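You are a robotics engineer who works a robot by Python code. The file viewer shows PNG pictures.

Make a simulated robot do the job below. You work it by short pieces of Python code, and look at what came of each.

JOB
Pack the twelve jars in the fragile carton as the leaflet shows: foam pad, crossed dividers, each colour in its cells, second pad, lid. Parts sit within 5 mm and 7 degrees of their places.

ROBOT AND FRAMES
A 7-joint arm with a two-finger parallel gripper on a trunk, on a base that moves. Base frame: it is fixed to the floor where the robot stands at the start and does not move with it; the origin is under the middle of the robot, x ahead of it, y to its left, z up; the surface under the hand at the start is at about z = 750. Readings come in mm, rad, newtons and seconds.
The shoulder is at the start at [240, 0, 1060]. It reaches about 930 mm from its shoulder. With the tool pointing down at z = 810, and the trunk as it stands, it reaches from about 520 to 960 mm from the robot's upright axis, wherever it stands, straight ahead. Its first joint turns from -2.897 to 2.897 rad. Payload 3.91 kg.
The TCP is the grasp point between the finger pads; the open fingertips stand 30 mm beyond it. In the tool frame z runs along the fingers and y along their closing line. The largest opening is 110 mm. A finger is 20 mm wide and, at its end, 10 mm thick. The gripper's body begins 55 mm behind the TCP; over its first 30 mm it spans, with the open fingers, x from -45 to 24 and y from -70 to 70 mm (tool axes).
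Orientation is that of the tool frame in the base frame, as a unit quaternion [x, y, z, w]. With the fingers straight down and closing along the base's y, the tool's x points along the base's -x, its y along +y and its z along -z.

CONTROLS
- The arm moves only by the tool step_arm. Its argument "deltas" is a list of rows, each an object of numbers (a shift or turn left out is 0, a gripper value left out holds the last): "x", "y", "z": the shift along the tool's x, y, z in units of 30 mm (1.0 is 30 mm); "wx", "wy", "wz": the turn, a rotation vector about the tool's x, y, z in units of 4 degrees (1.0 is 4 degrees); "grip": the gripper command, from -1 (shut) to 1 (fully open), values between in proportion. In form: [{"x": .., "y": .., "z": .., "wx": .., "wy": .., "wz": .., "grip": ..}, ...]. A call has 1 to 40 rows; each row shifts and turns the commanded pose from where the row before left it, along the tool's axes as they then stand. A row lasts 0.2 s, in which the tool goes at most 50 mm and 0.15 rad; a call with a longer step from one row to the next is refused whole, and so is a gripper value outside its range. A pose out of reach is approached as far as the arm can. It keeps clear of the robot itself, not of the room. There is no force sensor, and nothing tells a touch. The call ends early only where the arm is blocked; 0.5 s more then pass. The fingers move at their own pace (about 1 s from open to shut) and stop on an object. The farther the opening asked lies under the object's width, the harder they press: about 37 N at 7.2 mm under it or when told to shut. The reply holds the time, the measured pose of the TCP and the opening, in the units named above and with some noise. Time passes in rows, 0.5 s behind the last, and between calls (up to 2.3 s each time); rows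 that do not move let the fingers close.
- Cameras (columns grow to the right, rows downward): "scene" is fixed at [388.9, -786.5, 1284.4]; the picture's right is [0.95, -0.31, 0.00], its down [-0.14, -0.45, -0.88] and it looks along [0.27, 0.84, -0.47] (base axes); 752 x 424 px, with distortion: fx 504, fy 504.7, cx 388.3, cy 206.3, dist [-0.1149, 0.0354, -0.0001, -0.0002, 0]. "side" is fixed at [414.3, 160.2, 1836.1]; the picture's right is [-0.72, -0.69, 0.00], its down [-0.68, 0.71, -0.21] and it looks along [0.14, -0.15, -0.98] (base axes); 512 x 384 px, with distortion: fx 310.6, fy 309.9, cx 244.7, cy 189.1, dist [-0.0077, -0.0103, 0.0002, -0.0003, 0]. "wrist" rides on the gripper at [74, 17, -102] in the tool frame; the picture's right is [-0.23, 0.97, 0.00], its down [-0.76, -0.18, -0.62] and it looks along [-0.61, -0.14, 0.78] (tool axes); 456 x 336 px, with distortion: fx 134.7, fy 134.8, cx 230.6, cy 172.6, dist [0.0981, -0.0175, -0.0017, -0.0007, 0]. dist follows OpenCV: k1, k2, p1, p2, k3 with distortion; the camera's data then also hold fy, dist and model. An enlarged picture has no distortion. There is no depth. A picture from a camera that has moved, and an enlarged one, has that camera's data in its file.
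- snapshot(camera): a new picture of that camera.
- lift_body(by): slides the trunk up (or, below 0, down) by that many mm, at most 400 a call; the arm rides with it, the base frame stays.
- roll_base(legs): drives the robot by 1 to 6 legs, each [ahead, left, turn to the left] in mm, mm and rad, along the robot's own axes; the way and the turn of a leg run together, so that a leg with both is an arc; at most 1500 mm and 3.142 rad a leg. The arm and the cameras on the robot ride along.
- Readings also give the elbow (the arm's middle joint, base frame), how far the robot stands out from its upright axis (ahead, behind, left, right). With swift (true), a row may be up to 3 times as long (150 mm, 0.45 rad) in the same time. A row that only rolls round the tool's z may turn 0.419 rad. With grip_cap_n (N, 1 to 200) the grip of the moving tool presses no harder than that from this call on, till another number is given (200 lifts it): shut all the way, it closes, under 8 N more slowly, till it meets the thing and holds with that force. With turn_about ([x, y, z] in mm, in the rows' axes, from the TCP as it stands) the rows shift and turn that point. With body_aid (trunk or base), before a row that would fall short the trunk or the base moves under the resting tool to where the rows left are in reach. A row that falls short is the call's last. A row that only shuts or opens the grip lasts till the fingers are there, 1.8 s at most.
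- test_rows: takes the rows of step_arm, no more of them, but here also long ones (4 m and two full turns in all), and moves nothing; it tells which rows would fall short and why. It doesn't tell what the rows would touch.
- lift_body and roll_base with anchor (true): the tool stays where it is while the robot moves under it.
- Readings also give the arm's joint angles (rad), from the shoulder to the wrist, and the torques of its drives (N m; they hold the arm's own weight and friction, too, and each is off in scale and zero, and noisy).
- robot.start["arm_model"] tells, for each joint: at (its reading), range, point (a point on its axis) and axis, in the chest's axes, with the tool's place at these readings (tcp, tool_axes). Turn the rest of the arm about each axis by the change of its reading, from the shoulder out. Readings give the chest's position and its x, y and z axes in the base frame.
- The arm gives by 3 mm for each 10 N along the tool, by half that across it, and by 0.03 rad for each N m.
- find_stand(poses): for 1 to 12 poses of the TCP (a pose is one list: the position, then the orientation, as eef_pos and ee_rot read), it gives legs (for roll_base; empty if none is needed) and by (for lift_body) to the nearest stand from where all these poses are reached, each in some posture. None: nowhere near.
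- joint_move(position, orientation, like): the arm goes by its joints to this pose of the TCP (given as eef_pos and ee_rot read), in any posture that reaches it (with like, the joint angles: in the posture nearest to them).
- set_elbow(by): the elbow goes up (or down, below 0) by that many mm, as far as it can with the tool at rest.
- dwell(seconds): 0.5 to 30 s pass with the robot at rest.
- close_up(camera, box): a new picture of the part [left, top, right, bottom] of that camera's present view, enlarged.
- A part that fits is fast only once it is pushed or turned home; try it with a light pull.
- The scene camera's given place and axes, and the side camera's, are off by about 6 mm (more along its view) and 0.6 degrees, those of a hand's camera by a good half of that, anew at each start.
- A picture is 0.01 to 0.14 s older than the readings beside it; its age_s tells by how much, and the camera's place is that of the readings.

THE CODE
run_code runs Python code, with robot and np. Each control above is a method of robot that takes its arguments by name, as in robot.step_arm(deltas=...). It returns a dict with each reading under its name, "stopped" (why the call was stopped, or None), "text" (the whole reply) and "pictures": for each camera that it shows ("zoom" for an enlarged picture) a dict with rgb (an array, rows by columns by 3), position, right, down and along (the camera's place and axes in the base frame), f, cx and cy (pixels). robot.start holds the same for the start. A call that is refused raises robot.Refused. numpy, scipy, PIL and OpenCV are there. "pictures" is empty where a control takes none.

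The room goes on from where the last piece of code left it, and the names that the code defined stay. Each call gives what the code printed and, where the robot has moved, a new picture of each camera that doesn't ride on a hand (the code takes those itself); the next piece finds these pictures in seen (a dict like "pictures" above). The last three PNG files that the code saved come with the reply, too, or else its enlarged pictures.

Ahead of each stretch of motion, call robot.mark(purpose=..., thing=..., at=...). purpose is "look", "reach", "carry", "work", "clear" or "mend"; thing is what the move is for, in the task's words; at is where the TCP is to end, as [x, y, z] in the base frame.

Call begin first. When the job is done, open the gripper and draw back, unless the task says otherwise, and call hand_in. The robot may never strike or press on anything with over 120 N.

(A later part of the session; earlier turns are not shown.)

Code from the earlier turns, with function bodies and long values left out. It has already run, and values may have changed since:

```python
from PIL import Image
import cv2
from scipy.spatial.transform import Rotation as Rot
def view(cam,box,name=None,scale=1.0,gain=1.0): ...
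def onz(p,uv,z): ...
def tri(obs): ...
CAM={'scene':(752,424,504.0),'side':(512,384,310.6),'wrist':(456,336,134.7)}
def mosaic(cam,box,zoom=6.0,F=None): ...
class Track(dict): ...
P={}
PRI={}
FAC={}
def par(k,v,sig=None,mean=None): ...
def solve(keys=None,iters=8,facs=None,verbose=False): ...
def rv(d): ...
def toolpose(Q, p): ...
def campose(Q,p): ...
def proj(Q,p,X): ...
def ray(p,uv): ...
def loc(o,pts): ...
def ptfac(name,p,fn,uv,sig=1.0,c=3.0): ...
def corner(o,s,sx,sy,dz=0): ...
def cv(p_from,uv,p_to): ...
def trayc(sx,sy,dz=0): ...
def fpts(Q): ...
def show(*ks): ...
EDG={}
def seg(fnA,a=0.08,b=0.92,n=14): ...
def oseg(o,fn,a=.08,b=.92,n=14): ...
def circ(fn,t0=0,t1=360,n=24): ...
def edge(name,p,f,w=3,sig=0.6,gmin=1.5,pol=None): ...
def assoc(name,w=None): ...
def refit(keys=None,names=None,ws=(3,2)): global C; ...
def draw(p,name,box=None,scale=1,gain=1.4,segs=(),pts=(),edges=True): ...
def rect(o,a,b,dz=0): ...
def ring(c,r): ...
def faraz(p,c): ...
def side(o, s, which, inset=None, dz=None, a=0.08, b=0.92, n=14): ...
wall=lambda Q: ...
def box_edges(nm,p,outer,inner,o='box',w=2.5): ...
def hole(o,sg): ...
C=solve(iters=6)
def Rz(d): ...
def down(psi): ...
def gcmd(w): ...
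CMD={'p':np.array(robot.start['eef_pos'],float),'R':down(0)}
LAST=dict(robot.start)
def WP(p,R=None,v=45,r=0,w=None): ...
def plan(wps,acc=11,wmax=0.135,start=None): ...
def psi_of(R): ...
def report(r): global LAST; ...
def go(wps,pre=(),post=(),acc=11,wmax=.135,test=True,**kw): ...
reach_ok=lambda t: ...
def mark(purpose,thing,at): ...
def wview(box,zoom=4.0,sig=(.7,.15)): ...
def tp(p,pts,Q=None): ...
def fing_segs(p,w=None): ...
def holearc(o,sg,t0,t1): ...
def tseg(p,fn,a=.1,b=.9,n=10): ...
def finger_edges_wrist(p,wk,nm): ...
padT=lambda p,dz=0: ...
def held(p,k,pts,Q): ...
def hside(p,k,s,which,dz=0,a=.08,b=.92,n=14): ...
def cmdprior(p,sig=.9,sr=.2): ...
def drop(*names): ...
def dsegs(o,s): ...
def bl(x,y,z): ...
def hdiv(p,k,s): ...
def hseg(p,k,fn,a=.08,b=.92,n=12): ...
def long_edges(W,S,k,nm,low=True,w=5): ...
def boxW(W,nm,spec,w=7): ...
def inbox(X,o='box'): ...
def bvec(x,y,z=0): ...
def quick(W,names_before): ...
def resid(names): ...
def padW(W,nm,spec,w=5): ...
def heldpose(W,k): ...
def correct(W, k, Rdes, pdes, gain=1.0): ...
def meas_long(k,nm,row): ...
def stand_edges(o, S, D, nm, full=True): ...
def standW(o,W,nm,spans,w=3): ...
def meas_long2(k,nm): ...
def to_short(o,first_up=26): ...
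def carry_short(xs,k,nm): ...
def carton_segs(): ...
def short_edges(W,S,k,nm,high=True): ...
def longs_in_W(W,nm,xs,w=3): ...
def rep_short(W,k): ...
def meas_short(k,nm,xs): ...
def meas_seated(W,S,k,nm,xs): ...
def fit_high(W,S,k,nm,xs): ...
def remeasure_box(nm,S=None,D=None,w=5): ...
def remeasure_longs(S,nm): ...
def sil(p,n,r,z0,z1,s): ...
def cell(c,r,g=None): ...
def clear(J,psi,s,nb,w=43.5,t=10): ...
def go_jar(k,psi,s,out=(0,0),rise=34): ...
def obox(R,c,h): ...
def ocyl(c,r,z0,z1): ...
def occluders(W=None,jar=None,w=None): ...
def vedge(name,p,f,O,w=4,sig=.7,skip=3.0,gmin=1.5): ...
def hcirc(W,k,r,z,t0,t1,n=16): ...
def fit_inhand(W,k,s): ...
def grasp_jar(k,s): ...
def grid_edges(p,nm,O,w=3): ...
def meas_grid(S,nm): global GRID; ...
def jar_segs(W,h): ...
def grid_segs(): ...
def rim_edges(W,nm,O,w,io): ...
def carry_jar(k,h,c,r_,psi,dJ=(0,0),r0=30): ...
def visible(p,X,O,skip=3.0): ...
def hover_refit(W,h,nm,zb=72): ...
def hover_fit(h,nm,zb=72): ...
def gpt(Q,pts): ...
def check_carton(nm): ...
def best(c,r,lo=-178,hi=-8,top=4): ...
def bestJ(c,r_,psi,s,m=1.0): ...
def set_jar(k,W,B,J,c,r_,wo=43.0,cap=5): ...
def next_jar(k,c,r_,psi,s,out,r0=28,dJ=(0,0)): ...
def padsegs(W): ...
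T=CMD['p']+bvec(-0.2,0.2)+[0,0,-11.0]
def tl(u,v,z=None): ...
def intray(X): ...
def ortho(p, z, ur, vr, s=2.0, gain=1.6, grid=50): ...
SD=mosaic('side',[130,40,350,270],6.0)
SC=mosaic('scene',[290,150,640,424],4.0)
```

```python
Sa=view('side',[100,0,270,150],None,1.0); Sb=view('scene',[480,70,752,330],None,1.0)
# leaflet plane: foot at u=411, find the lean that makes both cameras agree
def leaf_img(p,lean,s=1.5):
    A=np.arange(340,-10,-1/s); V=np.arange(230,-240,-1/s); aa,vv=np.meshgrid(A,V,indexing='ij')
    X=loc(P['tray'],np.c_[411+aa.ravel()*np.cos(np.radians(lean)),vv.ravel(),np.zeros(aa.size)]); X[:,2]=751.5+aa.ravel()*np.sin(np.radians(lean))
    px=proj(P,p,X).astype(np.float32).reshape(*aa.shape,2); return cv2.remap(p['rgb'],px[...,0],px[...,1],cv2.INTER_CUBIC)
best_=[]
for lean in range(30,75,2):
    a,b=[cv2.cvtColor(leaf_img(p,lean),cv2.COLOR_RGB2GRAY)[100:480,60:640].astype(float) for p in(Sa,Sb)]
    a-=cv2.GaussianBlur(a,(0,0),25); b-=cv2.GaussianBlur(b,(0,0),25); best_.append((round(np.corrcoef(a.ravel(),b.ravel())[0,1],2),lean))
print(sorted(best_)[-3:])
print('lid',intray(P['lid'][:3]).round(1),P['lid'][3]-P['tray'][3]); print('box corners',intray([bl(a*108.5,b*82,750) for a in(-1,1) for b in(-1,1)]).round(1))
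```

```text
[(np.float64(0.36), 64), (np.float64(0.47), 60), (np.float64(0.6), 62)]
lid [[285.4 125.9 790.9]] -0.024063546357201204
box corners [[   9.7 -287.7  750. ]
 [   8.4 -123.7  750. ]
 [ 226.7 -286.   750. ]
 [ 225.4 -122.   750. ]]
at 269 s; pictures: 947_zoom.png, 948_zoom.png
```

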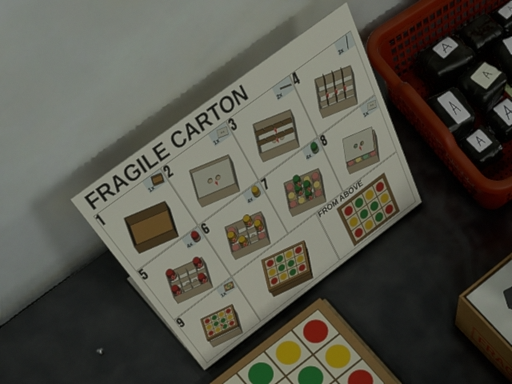

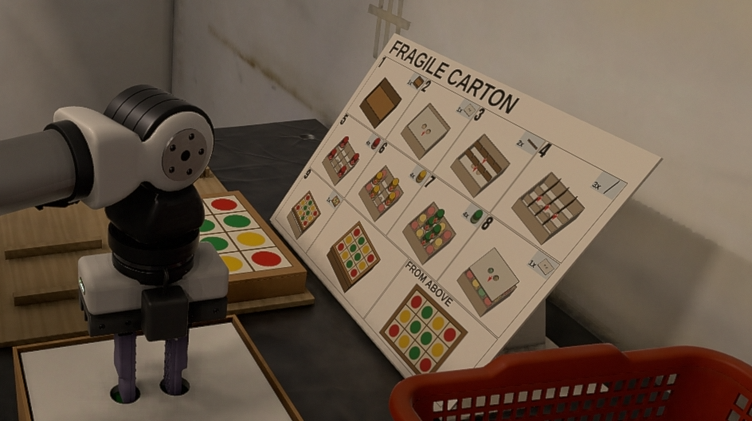

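```python
p0=CMD['p'].copy(); yl=P['lid'][3]; cor=loc(P['lid'],[[86.03,-112.56,0]])[0]; din=Rz(yl)@np.array([-1,1,0])/2**.5
G=cor+29*din; G[2]=793.0; RA=down(yl-45); print(G,intray(G),RA[:,0],din)
mark('clear','second pad',p0+[0,0,30]); mark('reach','lid',G)
go([WP(p0+[0,0,14],CMD['R'],v=10),WP(p0+[0,0,42],r=16,v=25),WP([G[0]-25,G[1]-25,890],r=45,w=94),WP(G+[0,0,48],RA,v=26,r=10),WP(G+[0,0,14],v=17),WP(G,v=9)])
W=wview([20,0,440,230],3.0); cmdprior(W); O=occluders(W); nn=[]
for e in['+x','-x','+y','-y']: nn+=vedge(('lid',e),W,side('lid','lidS',e,n=24),O,w=6)
draw(W,'a.png',scale=1.1,segs=fing_segs(W)); drop(*nn)
view('scene',[400,170,560,290],'b.png',1.6,1.6)
view('scene',[315,235,530,400],'c.png',1.4,1.5)
```

```text
[830.231  -97.4942 793.    ] [[350.8376  33.7993 793.    ]] [-0.6311  0.7757  0.    ] [-0.6311  0.7757  0.    ]
17 rows
t 273.1 pos [828.1, -99.1, 791.5] err [-2.1 -1.6 -1.5] rot err [-0.05  0.15 -0.06] w 94.0 stopped None
  q [0.855, 1.489, -1.651, 1.374, -1.635, 1.478, -1.728] tau [0.23, 19.37, 8.42, 0.6, -0.08, -0.09, 0.05] elbow [501.2, -245.4, 1035.2] chest [140.3, 0.3, 1063.2]
at 273 s; pictures: scene, side, a.png, b.png, c.png
```

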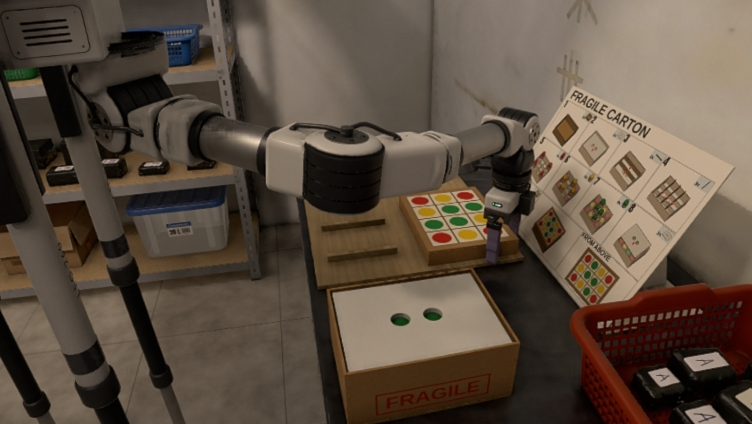

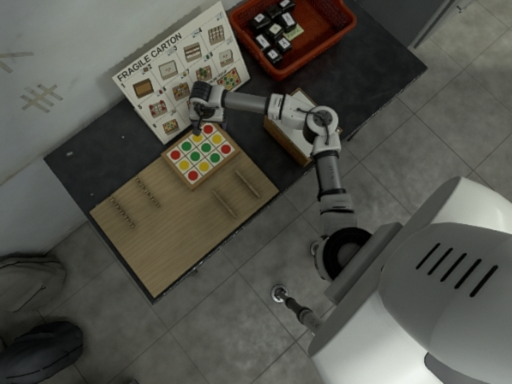

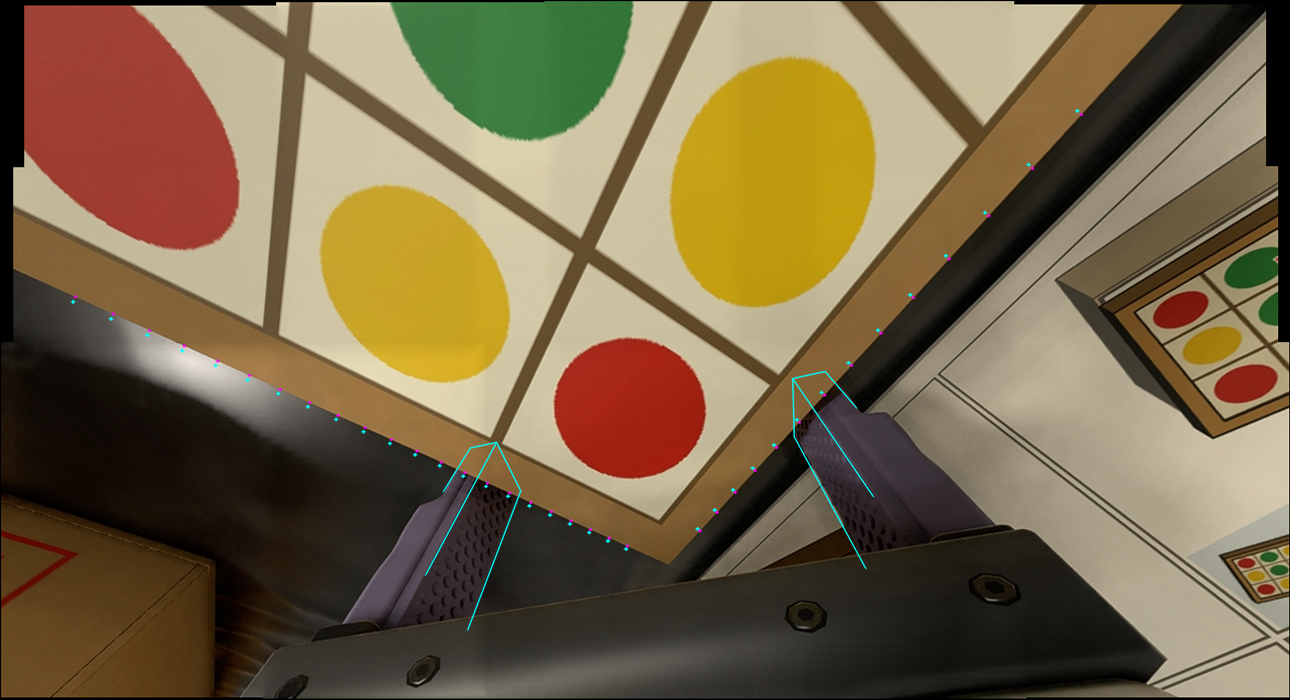

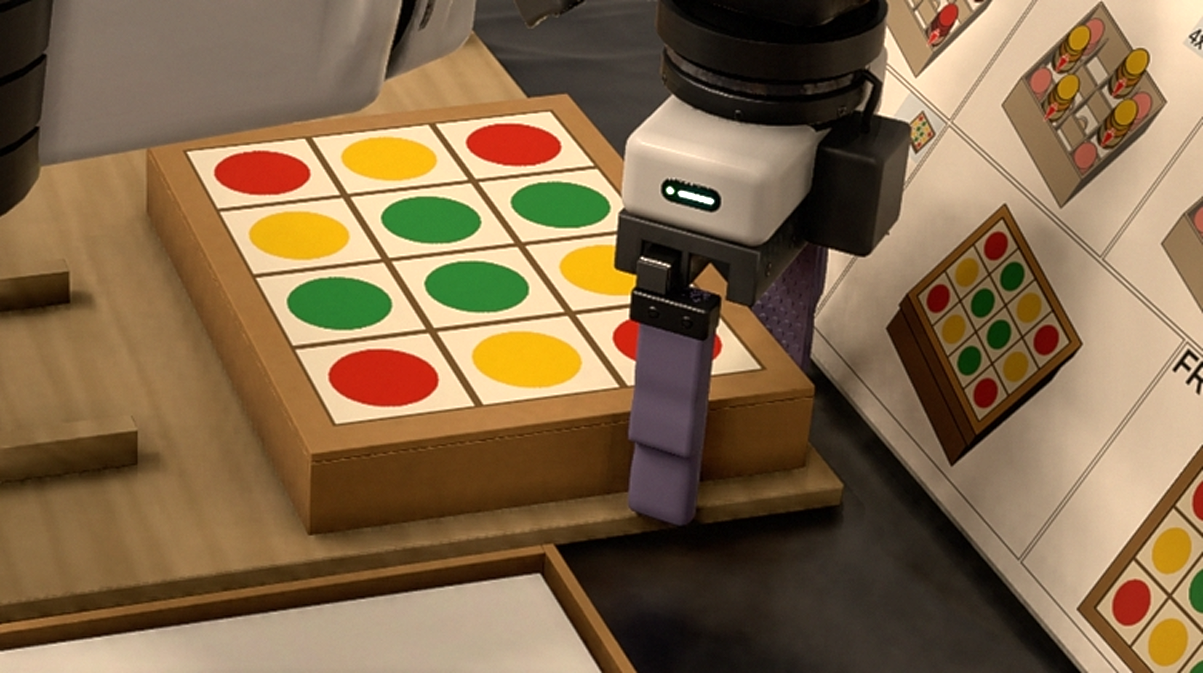

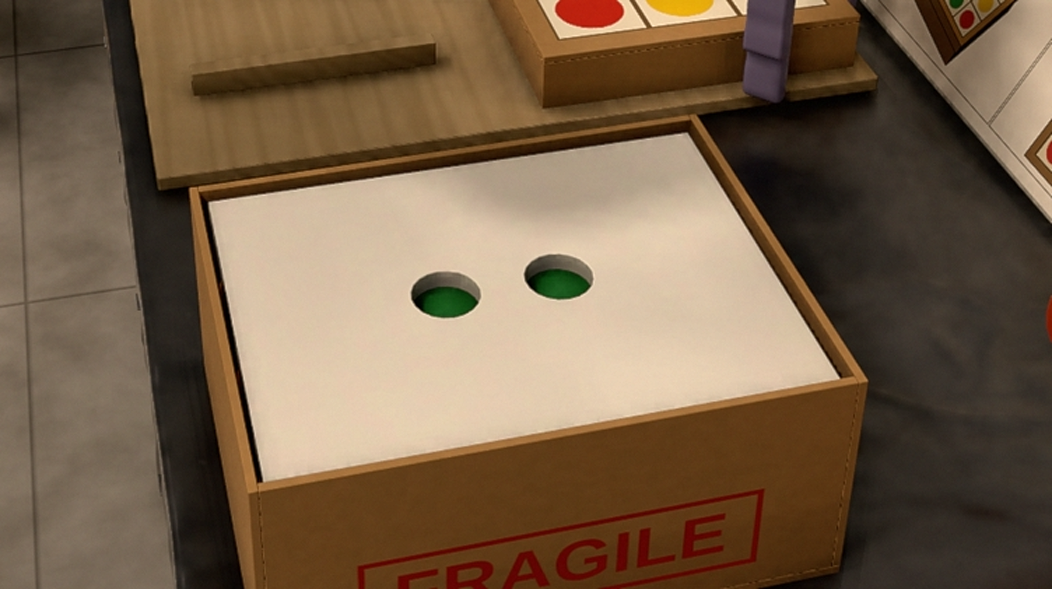

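```python
mark('reach','lid',CMD['p'])
r=go([],post=[{'grip':gcmd(64)}],grip_cap_n=30)
W=wview([20,0,440,230],3.0); cmdprior(W)
def lidsegs(o): 
    A,B_=P['lidS'][:2]/2; c=np.array([[A,B_],[A,-B_],[-A,-B_],[-A,B_],[A,B_]]); return [loc(o,np.c_[c,np.zeros(5)])]
draw(W,'a.png',scale=1.1,segs=lidsegs(P['lid']))
S=view('scene',[390,170,550,290],None,1.0); draw(S,'b.png',scale=1.6,gain=1.6,segs=lidsegs(P['lid']))
```

```text
1 rows
t 274.5 pos [828.1, -99.2, 791.5] err [-2.1 -1.7 -1.5] rot err [-0.1   0.05 -0.06] w 64.3 stopped None
  q [0.855, 1.489, -1.651, 1.374, -1.635, 1.477, -1.728] tau [-0.31, 19.17, 8.63, 0.5, -0.01, -0.06, 0.02] elbow [503.1, -247.8, 1033.6] chest [140.3, 0.3, 1063.2]
at 275 s; pictures: scene, side, a.png, b.png
```

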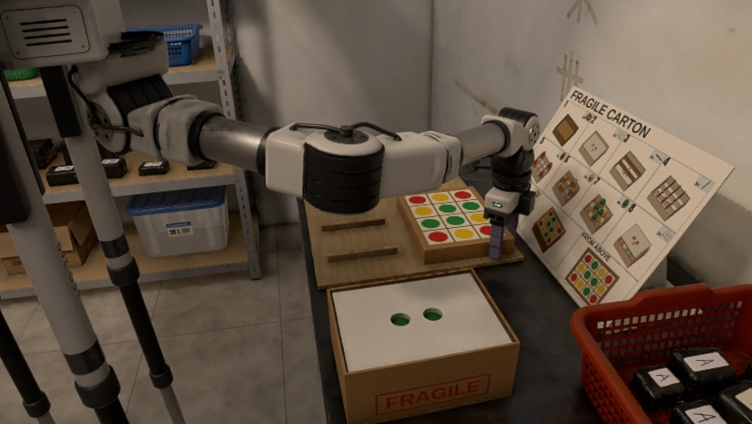

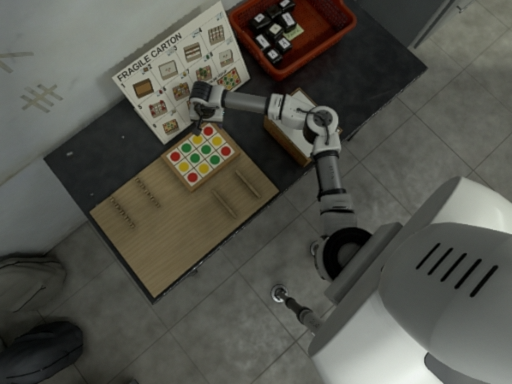

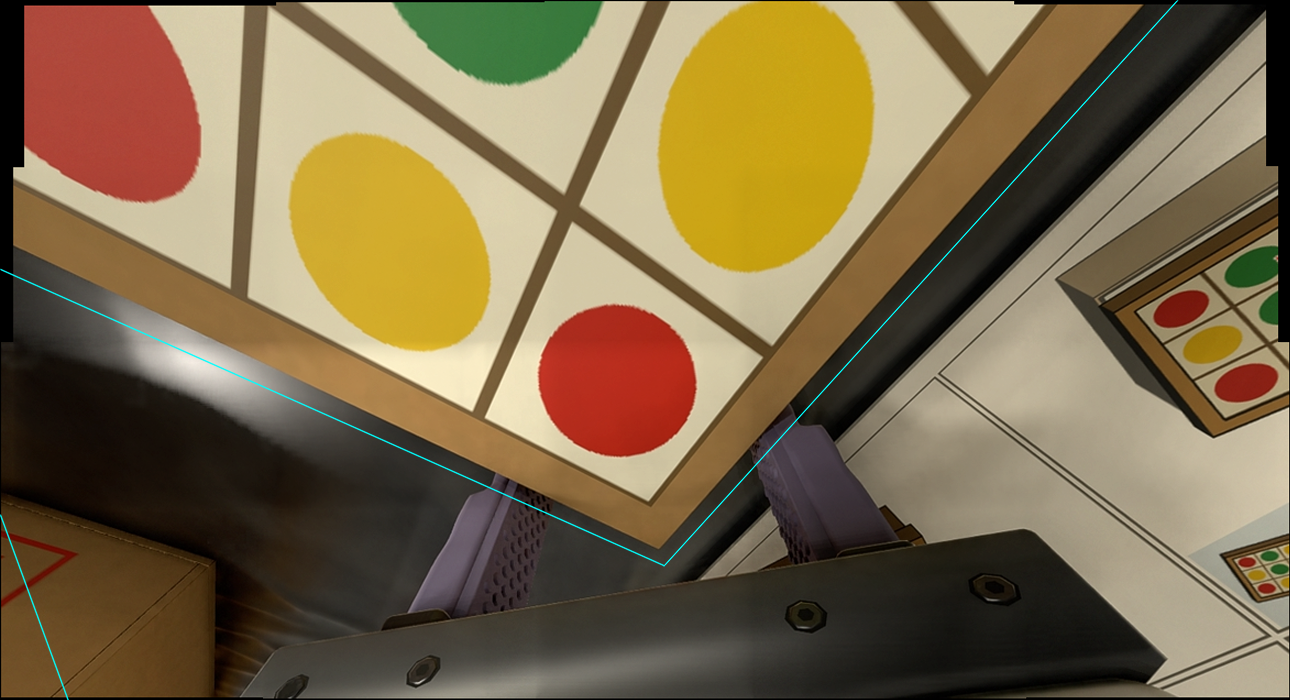

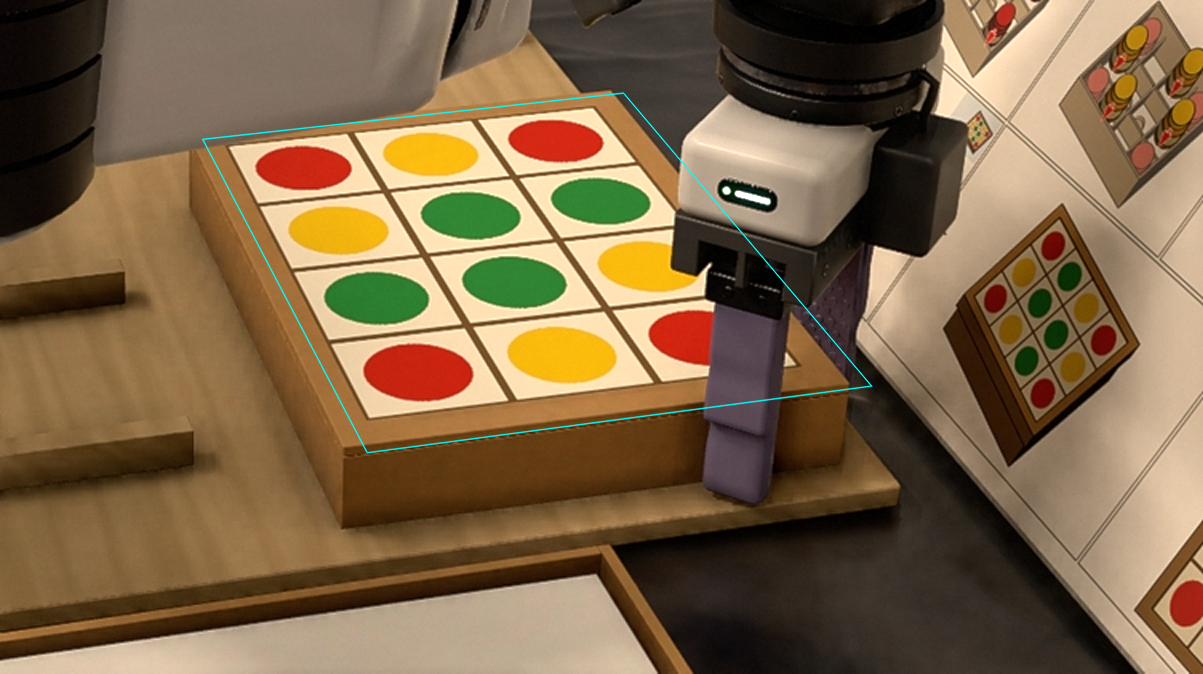

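```python
LA,LB,LH=86.03,112.56,32.4
def Lpose(Q,k='L6'):
    e=Q[k]; return rv([e[4],e[5],0])@Rz(e[3]),e[:3]
def Lpt(Q,pts,k='L6'):
    R,t=Lpose(Q,k); return np.asarray(pts,float).reshape(-1,3)@R.T+t
def Lcirc(c,r=18.08,n=16):
    a=np.linspace(0,2*np.pi,n,endpoint=False); X=np.vstack([np.c_[c[0]+r*np.cos(a+d),c[1]+r*np.sin(a+d),0*a] for d in(0,.01)]); return lambda Q:Lpt(Q,X)
def Lside(e,dz=0,n=24,a=.04,b=.96):
    sg=1 if e[0]=='+' else -1; E=[[sg*LA,-LB,-dz],[sg*LA,LB,-dz]] if e[1]=='x' else [[-LA,sg*LB,-dz],[LA,sg*LB,-dz]]
    return seg(lambda Q:Lpt(Q,E),a,b,n)
DOTS=np.array([[x,y] for x in(-50.04,0,50.04) for y in(-75.06,-25.02,25.02,75.06)])
def Lsegs(): 
    c=np.array([[LA,LB],[LA,-LB],[-LA,-LB],[-LA,LB],[LA,LB]]); return [Lpt(P,np.c_[c,np.full(5,z)]) for z in(0,-LH)]
def roi(cam,X,m=6):
    u=proj(P,dict(robot.start['pictures'][cam],cam=cam),X); Wd,Hh,_=CAM[cam]
    return [max(u[:,0].min()-m,0),max(u[:,1].min()-m,0),min(u[:,0].max()+m,Wd),min(u[:,1].max()+m,Hh)]
def blobs(p,amin):
    h=cv2.cvtColor(p['rgb'],cv2.COLOR_RGB2HSV).astype(int); Hh,S_,V=h[...,0],h[...,1],h[...,2]; out=[]
    for col,m in(('R',((Hh<6)|(Hh>172))&(S_>170)),('Y',(Hh>19)&(Hh<33)&(S_>190)),('G',(Hh>45)&(Hh<85)&(S_>110))):
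        n,lab,st,cen=cv2.connectedComponentsWithStats(cv2.morphologyEx((m&(V>35)).astype(np.uint8),cv2.MORPH_OPEN,np.ones((5,5),np.uint8)))
        out+=[(col,cen[i],st[i,4]) for i in range(1,n) if st[i,4]>amin]
    return out
DCOL='RGYRYGGYRYGR'
def coarse(views):
    from scipy.optimize import minimize
    obs=[]
    for p in views:
        for col,uv,a in blobs(p,300):
            X=onz(p,uv,P['L6'][2]) 
            if np.linalg.norm(X[:2]-P['L6'][:2])<160: obs.append((col,X[:2]))
    def cost(e):
        D=DOTS@Rz(e[2])[:2,:2].T+e[:2]; return sum(np.log(1+(min(np.linalg.norm(D[i]-X) for i in range(12) if DCOL[i]==c)/4)**2) for c,X in obs)
    e0=P['L6'][[0,1,3]]; o=min((minimize(cost,e0+[dx,dy,da],method='Nelder-Mead',options=dict(xatol=.05,fatol=.01,initial_simplex=e0+[dx,dy,da]+np.vstack([np.zeros(3),np.diag([6,6,4])]))) for dx in(-15,0,15) for dy in(-15,0,15) for da in(-12,0,12)),key=lambda o:o.fun)
    P['L6'][[0,1,3]]=o.x; return len(obs),round(o.fun/len(obs),2)
def lidstate():
    c=intray(P['L6'][:3])[0]; return np.array([c[0],c[1],-(P['L6'][3]-P['tray'][3])])
def fit_lid(sig=(20,20,.5,10,.3,.3),co=True,show_=True,m=14):
    X=np.vstack(Lsegs()); S1=mosaic('scene',roi('scene',X,m*1.6),4.0); S2=mosaic('side',roi('side',X,m),6.0)
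    if co: print('coarse',coarse([S1,S2]))
    PRI['L6']=(P['L6'].copy(),np.array(sig,float)); nn=[]
    for nm,p in(('sc',S1),('sd',S2)):
        for i,c in enumerate(DOTS): edge(('L',nm,i),p,Lcirc(c),w=7,gmin=4); nn.append(('L',nm,i))
    refit(['L6'],nn,ws=(7,4,2.5))
    for nm,p in(('sc',S1),('sd',S2)):
        for e in['+x','-x','+y','-y']: edge(('L',nm,e),p,Lside(e),w=2,gmin=3); nn.append(('L',nm,e))
    refit(['L6'],nn,ws=(2,2))
    for nm in('sc','sd'):
        r_=np.concatenate([FAC[k]['fn'](P)*EDG[k]['sig'] for k in nn if k in FAC and k[1]==nm]); print(nm,len(r_),np.median(np.abs(r_)).round(2),end=' | ')
    print('L6',P['L6'].round(2),'sd',C['L6'].round(2),'state u,v,theta',lidstate().round(1))
    if show_: draw(S1,'b.png',scale=1.3,gain=1.6,segs=Lsegs()[:1],edges=False); draw(S2,'c.png',scale=1.3,gain=1.6,segs=Lsegs()[:1],edges=False)
    drop(*nn); return S1,S2
par('L6',[*P['lid'],0,0]); S1,S2=fit_lid()
R,t=toolpose(P,W); print('tool',intray(t).round(1),intray(LAST['eef_pos']).round(1),intray(CMD['p']).round(1))
```

```text
coarse (24, np.float64(0.06))
sc 261 0.17 | sd 282 0.16 | L6 [769.85   5.84 791.    -6.44   0.03  -0.05] sd [0.05 0.05 0.05 0.03 0.04 0.05] state u,v,theta [280.2 130.4   0.6]
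tool [[351.2  34.3 791.4]] [[348.9  31.9 791.5]] [[350.8  33.8 793. ]]
at 275 s; pictures: b.png, c.png
```

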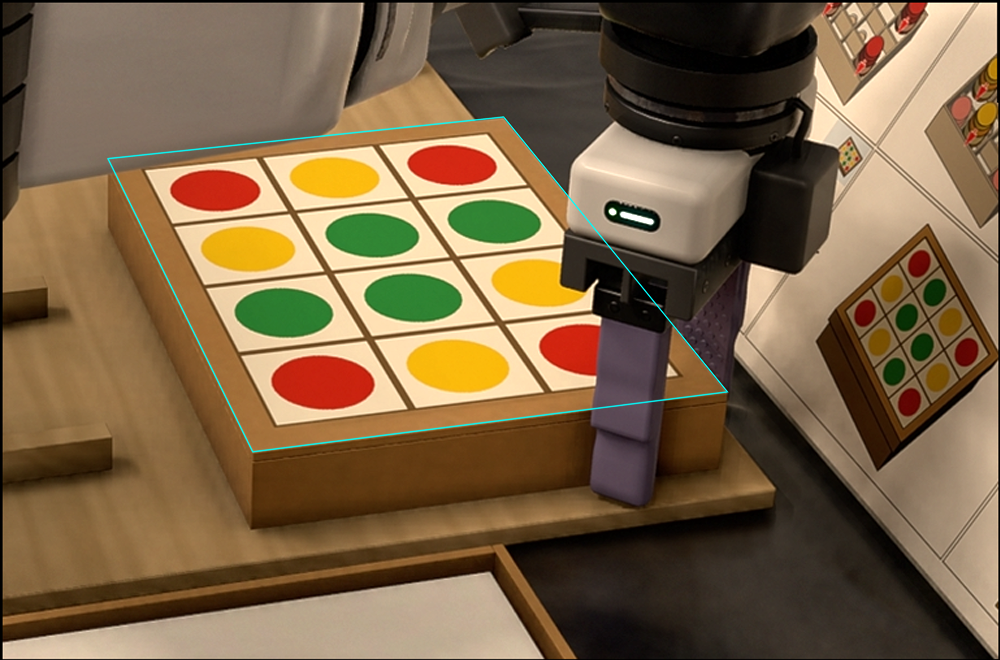

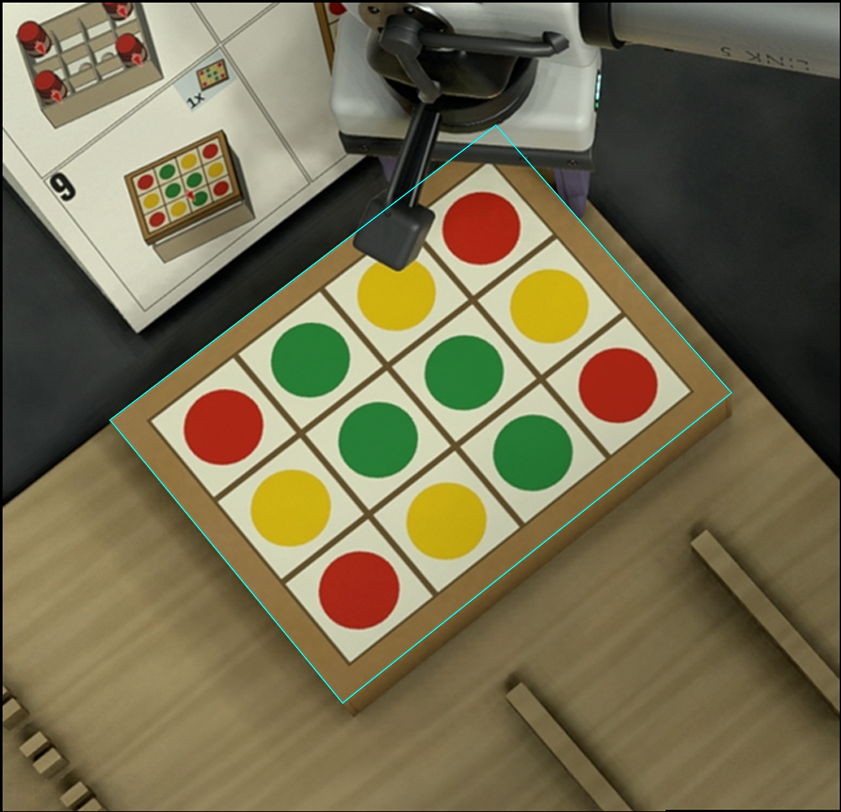

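```python
OBS=[(25,155,66,76),(25,155,176,186),(8.5,225.6,-287,-122.3),(415,500,-217,206),(235,380,355,370)]
OBN=['rail1','rail2','carton','leaflet','rack']
def R2(a): c,s=np.cos(a),np.sin(a); return np.stack([np.stack([c,-s],-1),np.stack([s,c],-1)],-2)
def body(st,x,y):
    # x forward, y outward; st=(u,v,theta deg CW)
    t=np.radians(st[2]); return np.array([st[0]-x*np.sin(t)+y*np.cos(t),st[1]-x*np.cos(t)-y*np.sin(t)])
def fing_pts(h):
    # h=(u,v,psi deg in tray frame,w)
    a=np.radians(h[2]); xt=np.array([-np.cos(a),-np.sin(a)]); yt=np.array([-np.sin(a),np.cos(a)])
    return np.array([h[:2]+sg*uu*yt+vv*xt for sg in(-1,1) for uu in(h[3]/2,h[3]/2+11) for vv in(-10,10)])
def simulate(st,H,prm,speed=45,dt=5e-4,k=3.0):
    # prm rows: mu_pad, mu_side, mu_wall, support scale, du, dv ; H: dense hand path
    prm=np.array(prm,float); n=len(prm); st=np.broadcast_to(np.array(st,float),(n,3))
    q=np.c_[st[:,:2],-np.radians(st[:,2])]; v=np.zeros((n,3)); m=0.06e-3; I=m*95**2; Ft=0.06*9.81*.6
    FP=np.array([fing_pts(h) for h in H]); s=np.r_[0,np.cumsum(np.linalg.norm(np.diff(FP,axis=0),axis=2).max(1)+1e-6)]
    T=s[-1]/speed; N=int((T+.15)/dt); cor=np.array([[1,1],[1,-1],[-1,-1],[-1,1]])*[LA,LB]
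    OP=np.array([[155,66],[155,76],[155,176],[155,186],[225.6,-122.3],[235,355]],float); OB=np.array(OBS,float); oc=np.c_[OB[:,:2].mean(1),OB[:,2:].mean(1)]; oh=np.c_[np.diff(OB[:,:2]),np.diff(OB[:,2:])]/2
    mu1=np.c_[np.where(np.array([1,1,0,0,1,1,0,0])>0,prm[:,:1],prm[:,1:2]),np.repeat(prm[:,2:3],6,1)]; b1=np.zeros((n,14)); b2=np.zeros((n,4,5))
    fm=np.zeros((n,6)); log=[]; hl=np.array([LA,LB]); ar=np.arange(n)
    tt=np.clip(np.arange(N)*dt*speed,0,s[-1]); FPt=np.stack([np.interp(tt,s,FP.reshape(len(H),-1)[:,j]) for j in range(16)],1).reshape(N,8,2)
    for i in range(N):
        Rm_=R2(q[:,2]); r=np.einsum('nij,kj->nki',Rm_,cor); rs=r*prm[:,3,None,None]
        vs=v[:,None,:2]+v[:,2,None,None]*np.stack([-rs[...,1],rs[...,0]],-1); f=-Ft/4*vs/np.sqrt((vs**2).sum(-1,keepdims=True)+3.0**2)
        F=f.sum(1); Tq=(rs[...,0]*f[...,1]-rs[...,1]*f[...,0]).sum(1)
        Pw=np.concatenate([FPt[i][None]+prm[:,None,4:6],np.broadcast_to(OP,(n,6,2))],1); Vp=np.vstack([(FPt[i]-FPt[max(i-1,0)])/dt,np.zeros((6,2))])
        rr=Pw-q[:,None,:2]; pl=np.einsum('nji,nkj->nki',Rm_,rr); d=hl-np.abs(pl); ax=d[...,1]<d[...,0]; pen=np.maximum(d.min(-1),0)
        nl=np.where(ax[...,None],np.stack([0*pen,np.sign(pl[...,1])],-1),np.stack([np.sign(pl[...,0]),0*pen],-1)); nw=-np.einsum('nij,nkj->nki',Rm_,nl); tw=np.stack([-nw[...,1],nw[...,0]],-1)
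        vr=Vp[None]-v[:,None,:2]-v[:,2,None,None]*np.stack([-rr[...,1],rr[...,0]],-1); Nn=np.maximum(k*pen+.008*(vr*nw).sum(-1)*(pen>0),0)
        b1=np.clip(b1+k*dt*(vr*tw).sum(-1),-mu1*Nn,mu1*Nn); f=nw*Nn[...,None]+tw*b1[...,None]; F+=f.sum(1); Tq+=(rr[...,0]*f[...,1]-rr[...,1]*f[...,0]).sum(1)
        pc=(q[:,None,:2]+r)[:,:,None]-oc; d=oh-np.abs(pc); ax=d[...,1]<d[...,0]; pen=np.maximum(d.min(-1),0)
        nw=np.where(ax[...,None],np.stack([0*pen,np.sign(pc[...,1])],-1),np.stack([np.sign(pc[...,0]),0*pen],-1)); tw=np.stack([-nw[...,1],nw[...,0]],-1)
        vc=-(v[:,None,:2]+v[:,2,None,None]*np.stack([-r[...,1],r[...,0]],-1))[:,:,None]; N2=np.maximum(k*pen+.008*(vc*nw).sum(-1)*(pen>0),0); mm=prm[:,2,None,None]*N2
        b2=np.clip(b2+k*dt*(vc*tw).sum(-1),-mm,mm); f=(nw*N2[...,None]+tw*b2[...,None]).sum(2); F+=f.sum(1); Tq+=(r[...,0]*f[...,1]-r[...,1]*f[...,0]).sum(1)
        o=N2.sum(1); o[:,0]+=Nn[:,8:10].sum(1); o[:,1]+=Nn[:,10:12].sum(1); o[:,2]+=Nn[:,12]; o[:,4]+=Nn[:,13]; fm=np.maximum(fm,np.c_[Nn[:,:8].sum(1),o])
        v+=dt*np.c_[F/m,Tq/I]; q+=dt*v
        if i%200==0: log.append(np.c_[q[:,:2],-np.degrees(q[:,2])])
    return np.c_[q[:,:2],-np.degrees(q[:,2])],fm,np.array(log)
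def sgap(st):
    t=np.radians(st[2]); d=np.array([155,66])-st[:2]; x=-d[0]*np.sin(t)-d[1]*np.cos(t); y=d[0]*np.cos(t)-d[1]*np.sin(t); return LB-x,-y-LA
def margins(st):
    cs=np.array([body(st,a*LB,b*LA) for a,b in((1,1),(1,-1),(-1,-1),(-1,1))]); out=[]
    E=np.vstack([cs[i]+(cs[(i+1)%4]-cs[i])*np.linspace(0,1,120)[:,None] for i in range(4)])
    for o in OBS[:4]:
        d=np.c_[np.maximum(o[0]-E[:,0],E[:,0]-o[1]),np.maximum(o[2]-E[:,1],E[:,1]-o[3])]; out.append((np.linalg.norm(np.maximum(d,0),axis=1)+np.minimum(d.max(1),0)).min())
    return np.array(out)
def plot(sts,H,name,sc=1.6):
    im=np.full((int(520*sc),int(620*sc),3),255,np.uint8); tf=lambda X:np.c_[(340-X[:,1])*sc,(460-X[:,0])*sc].astype(np.int32)
    for o in OBS+[(0,379,0,561),(-16,-16,-400,600)]: cv2.polylines(im,[tf(np.array([[o[0],o[2]],[o[0],o[3]],[o[1],o[3]],[o[1],o[2]]],float))],True,(0,0,0),2 if o in OBS else 1)
    for st in sts: cv2.polylines(im,[tf(np.array([body(st,a*LB,b*LA) for a,b in((1,1),(1,-1),(-1,-1),(-1,1))]))],True,(200,120,0),1,cv2.LINE_AA)
    for h in H:
        f=fing_pts(h)
        for j in(0,4): cv2.fillPoly(im,[tf(f[j:j+4][[0,1,3,2]])],(120,0,200))
    Image.fromarray(im).save(name)
def state_from(theta,s,gap):
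    t=np.radians(theta); h=np.array([-np.sin(t),-np.cos(t)]); n_=np.array([np.cos(t),-np.sin(t)]); return np.r_[np.array([155,66])+(s-LB)*h+(gap+LA)*n_,theta]
def hand_on(st,x,y,dpsi,w): return np.r_[body(st,x,y),dpsi-st[2],w]
import time
# free responses: single finger pushing the rear face's outer end, hand leading along an arc
def arc_states(st,icr,th1,n=40):
    c=body(st,*icr); return [np.r_[c+R2(-np.radians(t-st[2]))@(st[:2]-c),t] for t in np.linspace(st[2],th1,n)]
PR=[[m1,m2,mw,cs,0,0] for m1,m2 in((.8,.3),(.8,.5),(.8,.8)) for mw in(.6,) for cs in(1,.8)]
for th0,s0 in((10,34),(30,38),(45,42)):
    st=state_from(th0,s0,0.5); sts=[state_from(t,s0+(t-th0)*(70-s0)/(90-th0),0.5+6*(t-th0)/(90-th0)) for t in np.linspace(th0,90,40)]
    sts+=[sts[-1]+[-d,0,0] for d in np.linspace(2,60,10)]
    H=[hand_on(a,-LB-10,12,-90,110) for a in sts]; t0=time.time(); e,fm,lg=simulate(st,H,PR); print(th0,s0,round(time.time()-t0,1),'target',sts[-1].round(0))
    for p_,a,f in zip(PR,e,fm): print('  ',p_[:4],a.round(0),f.round(1))
```

```text
10 34 15.5 target [138. -27.  90.]
   [0.8, 0.3, 0.6, 1] [137. -20.  90.] [2.6 2.3 0.  0.4 0.  0. ]
   [0.8, 0.3, 0.6, 0.8] [137. -26.  90.] [1.1 0.  0.  0.  0.  0. ]
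   [0.8, 0.5, 0.6, 1] [137. -27.  90.] [0.8 0.  0.  0.4 0.  0. ]
   [0.8, 0.5, 0.6, 0.8] [137. -26.  90.] [1.1 0.  0.  0.  0.  0. ]
   [0.8, 0.8, 0.6, 1] [137. -27.  90.] [0.8 0.  0.  0.4 0.  0. ]
   [0.8, 0.8, 0.6, 0.8] [137. -26.  90.] [1.1 0.  0.  0.  0.  0. ]
30 38 12.4 target [138. -27.  90.]
   [0.8, 0.3, 0.6, 1] [137. -20.  90.] [2.6 2.3 0.  0.2 0.  0. ]
   [0.8, 0.3, 0.6, 0.8] [137. -26.  90.] [1. 0. 0. 0. 0. 0.]
   [0.8, 0.5, 0.6, 1] [137. -27.  90.] [0.8 0.  0.  0.3 0.  0. ]
   [0.8, 0.5, 0.6, 0.8] [137. -26.  90.] [1. 0. 0. 0. 0. 0.]
   [0.8, 0.8, 0.6, 1] [137. -27.  90.] [0.8 0.  0.  0.3 0.  0. ]
   [0.8, 0.8, 0.6, 0.8] [137. -26.  90.] [1. 0. 0. 0. 0. 0.]
45 42 11.1 target [138. -27.  90.]
   [0.8, 0.3, 0.6, 1] [137. -24.  90.] [0.8 0.  0.  0.1 0.  0. ]
   [0.8, 0.3, 0.6, 0.8] [137. -26.  90.] [1.1 0.  0.  0.  0.  0. ]
   [0.8, 0.5, 0.6, 1] [137. -27.  90.] [0.8 0.  0.  0.2 0.  0. ]
   [0.8, 0.5, 0.6, 0.8] [137. -26.  90.] [1.1 0.  0.  0.  0.  0. ]
   [0.8, 0.8, 0.6, 1] [137. -27.  90.] [0.8 0.  0.  0.2 0.  0. ]
   [0.8, 0.8, 0.6, 0.8] [137. -27.  90.] [1.1 0.  0.  0.  0.  0. ]
at 275 s; pictures: none, as the robot has not moved
```

```python
def path_states(th0,s0,g0,s1,g1,n=40,pw=1.0):
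    f=np.linspace(0,1,n); return [state_from(th0+(90-th0)*a,s0+(s1-s0)*a,g0+(g1-g0)*a**pw) for a in f]
st=state_from(10,34,0.5); sts=path_states(10,34,.5,70,6.5); H=[hand_on(a,-LB-10,12,-90,110) for a in sts]
e,fm,lg=simulate(st,H,[[.8,.3,.6,1,0,0],[.5,.5,.6,1,0,0],[.8,.8,.6,1,0,0],[.3,.3,.6,1,0,0],[.4,.4,.6,1,0,0]])
for j in range(5):
    print(j,fm[j].round(1))
    for a in lg[::11,j]: print('   ',a.round(0),np.round(sgap(a),1),margins(a).round(0))
print([ (round(a[2]),round(fing_pts(h)[:,0].max())) for a,h in zip(sts[::4],H[::4])])
plot(lg[::8,1],H[::5],'a.png')
```

```text
0 [0.8 0.  0.  0.4 0.  0. ]
    [254. 128.  10.] [34.   0.5] [  1.  20. 139.  59.]
    [262. 105.  19.] [40.7  1.8] [  2.  38. 114.  35.]
    [263.  81.  28.] [48.7  2.5] [ 3. 54. 84. 23.]
    [261.  56.  37.] [56.4  4.5] [ 4. 71. 51. 17.]
    [255.  32.  46.] [64.   7.4] [ 7. 87. 16. 19.]
    [243.  12.  56.] [69.4  8.3] [  8. 100.  -0.  30.]
    [229.  -1.  69.] [68.4  3.4] [  3. 106.  -0.  50.]
    [210. -16.  79.] [74.3  5.1] [  5. 113.  -0.  77.]
1 [0.8 0.  0.  0.4 0.  0. ]
    [254. 128.  10.] [34.   0.5] [  1.  20. 139.  59.]
    [263. 105.  19.] [39.8  2.7] [  3.  39. 114.  34.]
    [267.  80.  29.] [46.   5.2] [ 5. 58. 85. 18.]
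    [266.  55.  38.] [52.6  8. ] [ 8. 76. 51. 12.]
    [259.  30.  48.] [59.8 11.1] [11. 92. 15. 14.]
    [248.  10.  58.] [63.  10.3] [ 10. 104.  -0.  26.]
    [233.  -4.  71.] [62.2  5.7] [  6. 110.  -0.  48.]
    [214. -19.  81.] [68.2  7.6] [  8. 116.   0.  76.]
2 [0.8 0.  0.  0.4 0.  0. ]
    [254. 128.  10.] [34.   0.5] [  1.  20. 139.  59.]
    [263. 105.  19.] [39.8  2.7] [  3.  39. 114.  33.]
    [267.  80.  29.] [45.9  5.2] [ 5. 58. 85. 18.]
    [266.  55.  38.] [52.6  8. ] [ 8. 76. 51. 12.]
    [259.  30.  48.] [59.8 11.1] [11. 92. 15. 14.]
    [248.  10.  58.] [63.  10.3] [ 10. 104.  -0.  26.]
    [233.  -4.  71.] [62.2  5.7] [  6. 110.  -0.  48.]
    [214. -19.  81.] [68.1  7.7] [  8. 116.   0.  76.]
3 [1.2 0.3 0.  0.9 0.  0. ]
    [254. 128.  10.] [34.   0.5] [  1.  20. 139.  59.]
    [259. 105.  19.] [42.3  0.1] [  1.  35. 114.  39.]
    [261.  81.  27.] [50.3  1. ] [ 1. 51. 85. 26.]
    [259.  57.  36.] [58.9  3.2] [ 3. 68. 52. 20.]
    [253.  33.  45.] [67.2  6.6] [ 7. 84. 17. 22.]
    [241.  13.  55.] [72.8  7. ] [ 7. 97. -0. 33.]
    [224.   2.  66.] [75.8  0.3] [  0. 101.  -0.  53.]
    [216.  -3.  70.] [78.8 -0.1] [  0. 103.  -0.  64.]
4 [0.8 0.  0.  0.4 0.  0. ]
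    [254. 128.  10.] [34.   0.5] [  1.  20. 139.  59.]
    [263. 105.  19.] [40.   2.5] [  2.  39. 114.  34.]
    [267.  80.  29.] [46.2  4.9] [ 5. 58. 85. 19.]
    [266.  55.  38.] [52.9  7.7] [ 8. 76. 51. 12.]
    [259.  30.  48.] [60.1 10.8] [11. 92. 15. 15.]
    [247.  10.  58.] [63.4 10.2] [ 10. 104.  -0.  27.]
    [232.  -3.  70.] [63.4  5.3] [  5. 109.  -0.  48.]
    [213. -19.  80.] [69.5  7.1] [  7. 116.   0.  77.]
[(10, 354), (18, 377), (26, 394), (35, 406), (43, 411), (51, 410), (59, 403), (67, 391), (76, 373), (84, 350)]
at 275 s; pictures: a.png
```

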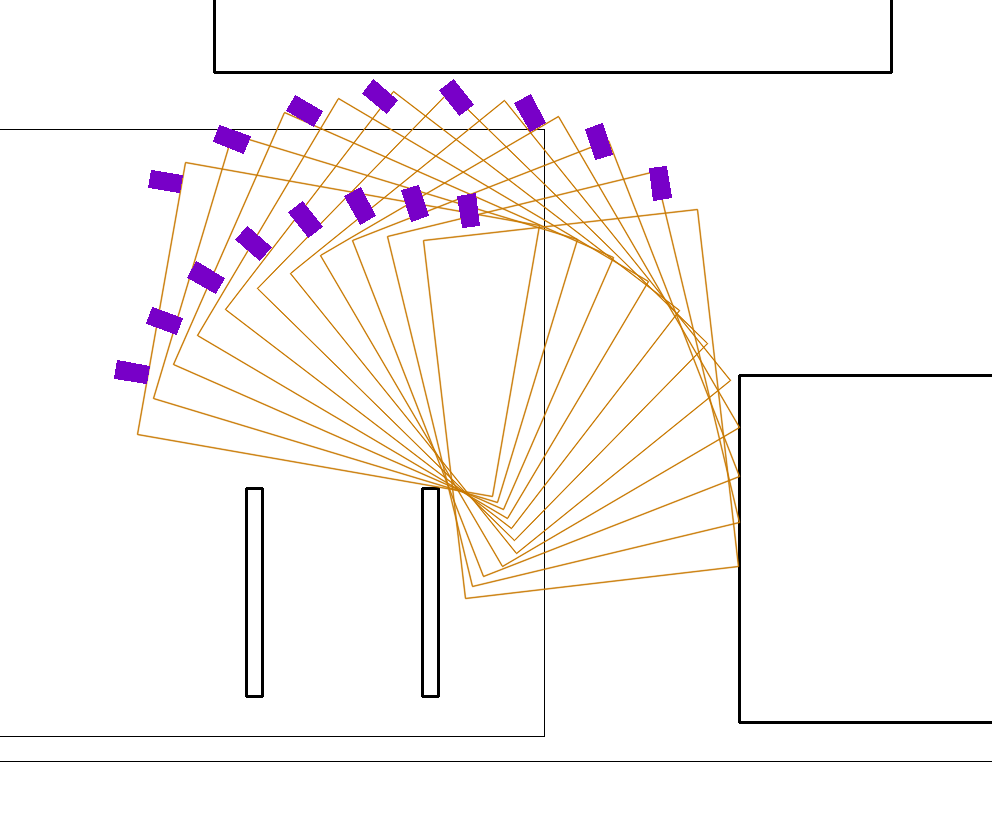

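```python
def Rh(yaw,cam):
    # level hand pointing along yaw; cam=+1: camera on the left
    z=Rz(yaw)@[1,0,0]; x=Rz(yaw)@[0,cam,0]; return np.c_[x,np.cross(z,x),z]
def pose(p,R): return [*map(float,p),*map(float,Rot.from_matrix(R).as_quat())]
for cam in(1,-1):
    ps=[pose(tl(-85,-27,770),Rh(-5.8,cam)),pose(tl(-60,-27,770),Rh(-5.8,cam)),pose(tl(-60,-27,880),Rh(-5.8,cam)),pose(bl(-139,0,870),Rh(-5.4,cam)),pose(bl(-139,0,831),Rh(-5.4,cam)),pose(bl(-165,0,831),Rh(-5.4,cam))]
    print(cam,robot.find_stand(poses=ps)['text'])
view('side',[230,150,512,384],'a.png',2.2,1.3); view('scene',[0,0,330,424],'b.png',1.6,1.5)
view('wrist',[0,0,456,336],'c.png',2.2,1.4)
```

```text
1 legs: []
by: 100.0
-1 legs: [[-150.0, 225.0, 0.0]]
by: 0.0
at 275 s; pictures: scene, side, a.png, b.png, c.png
```

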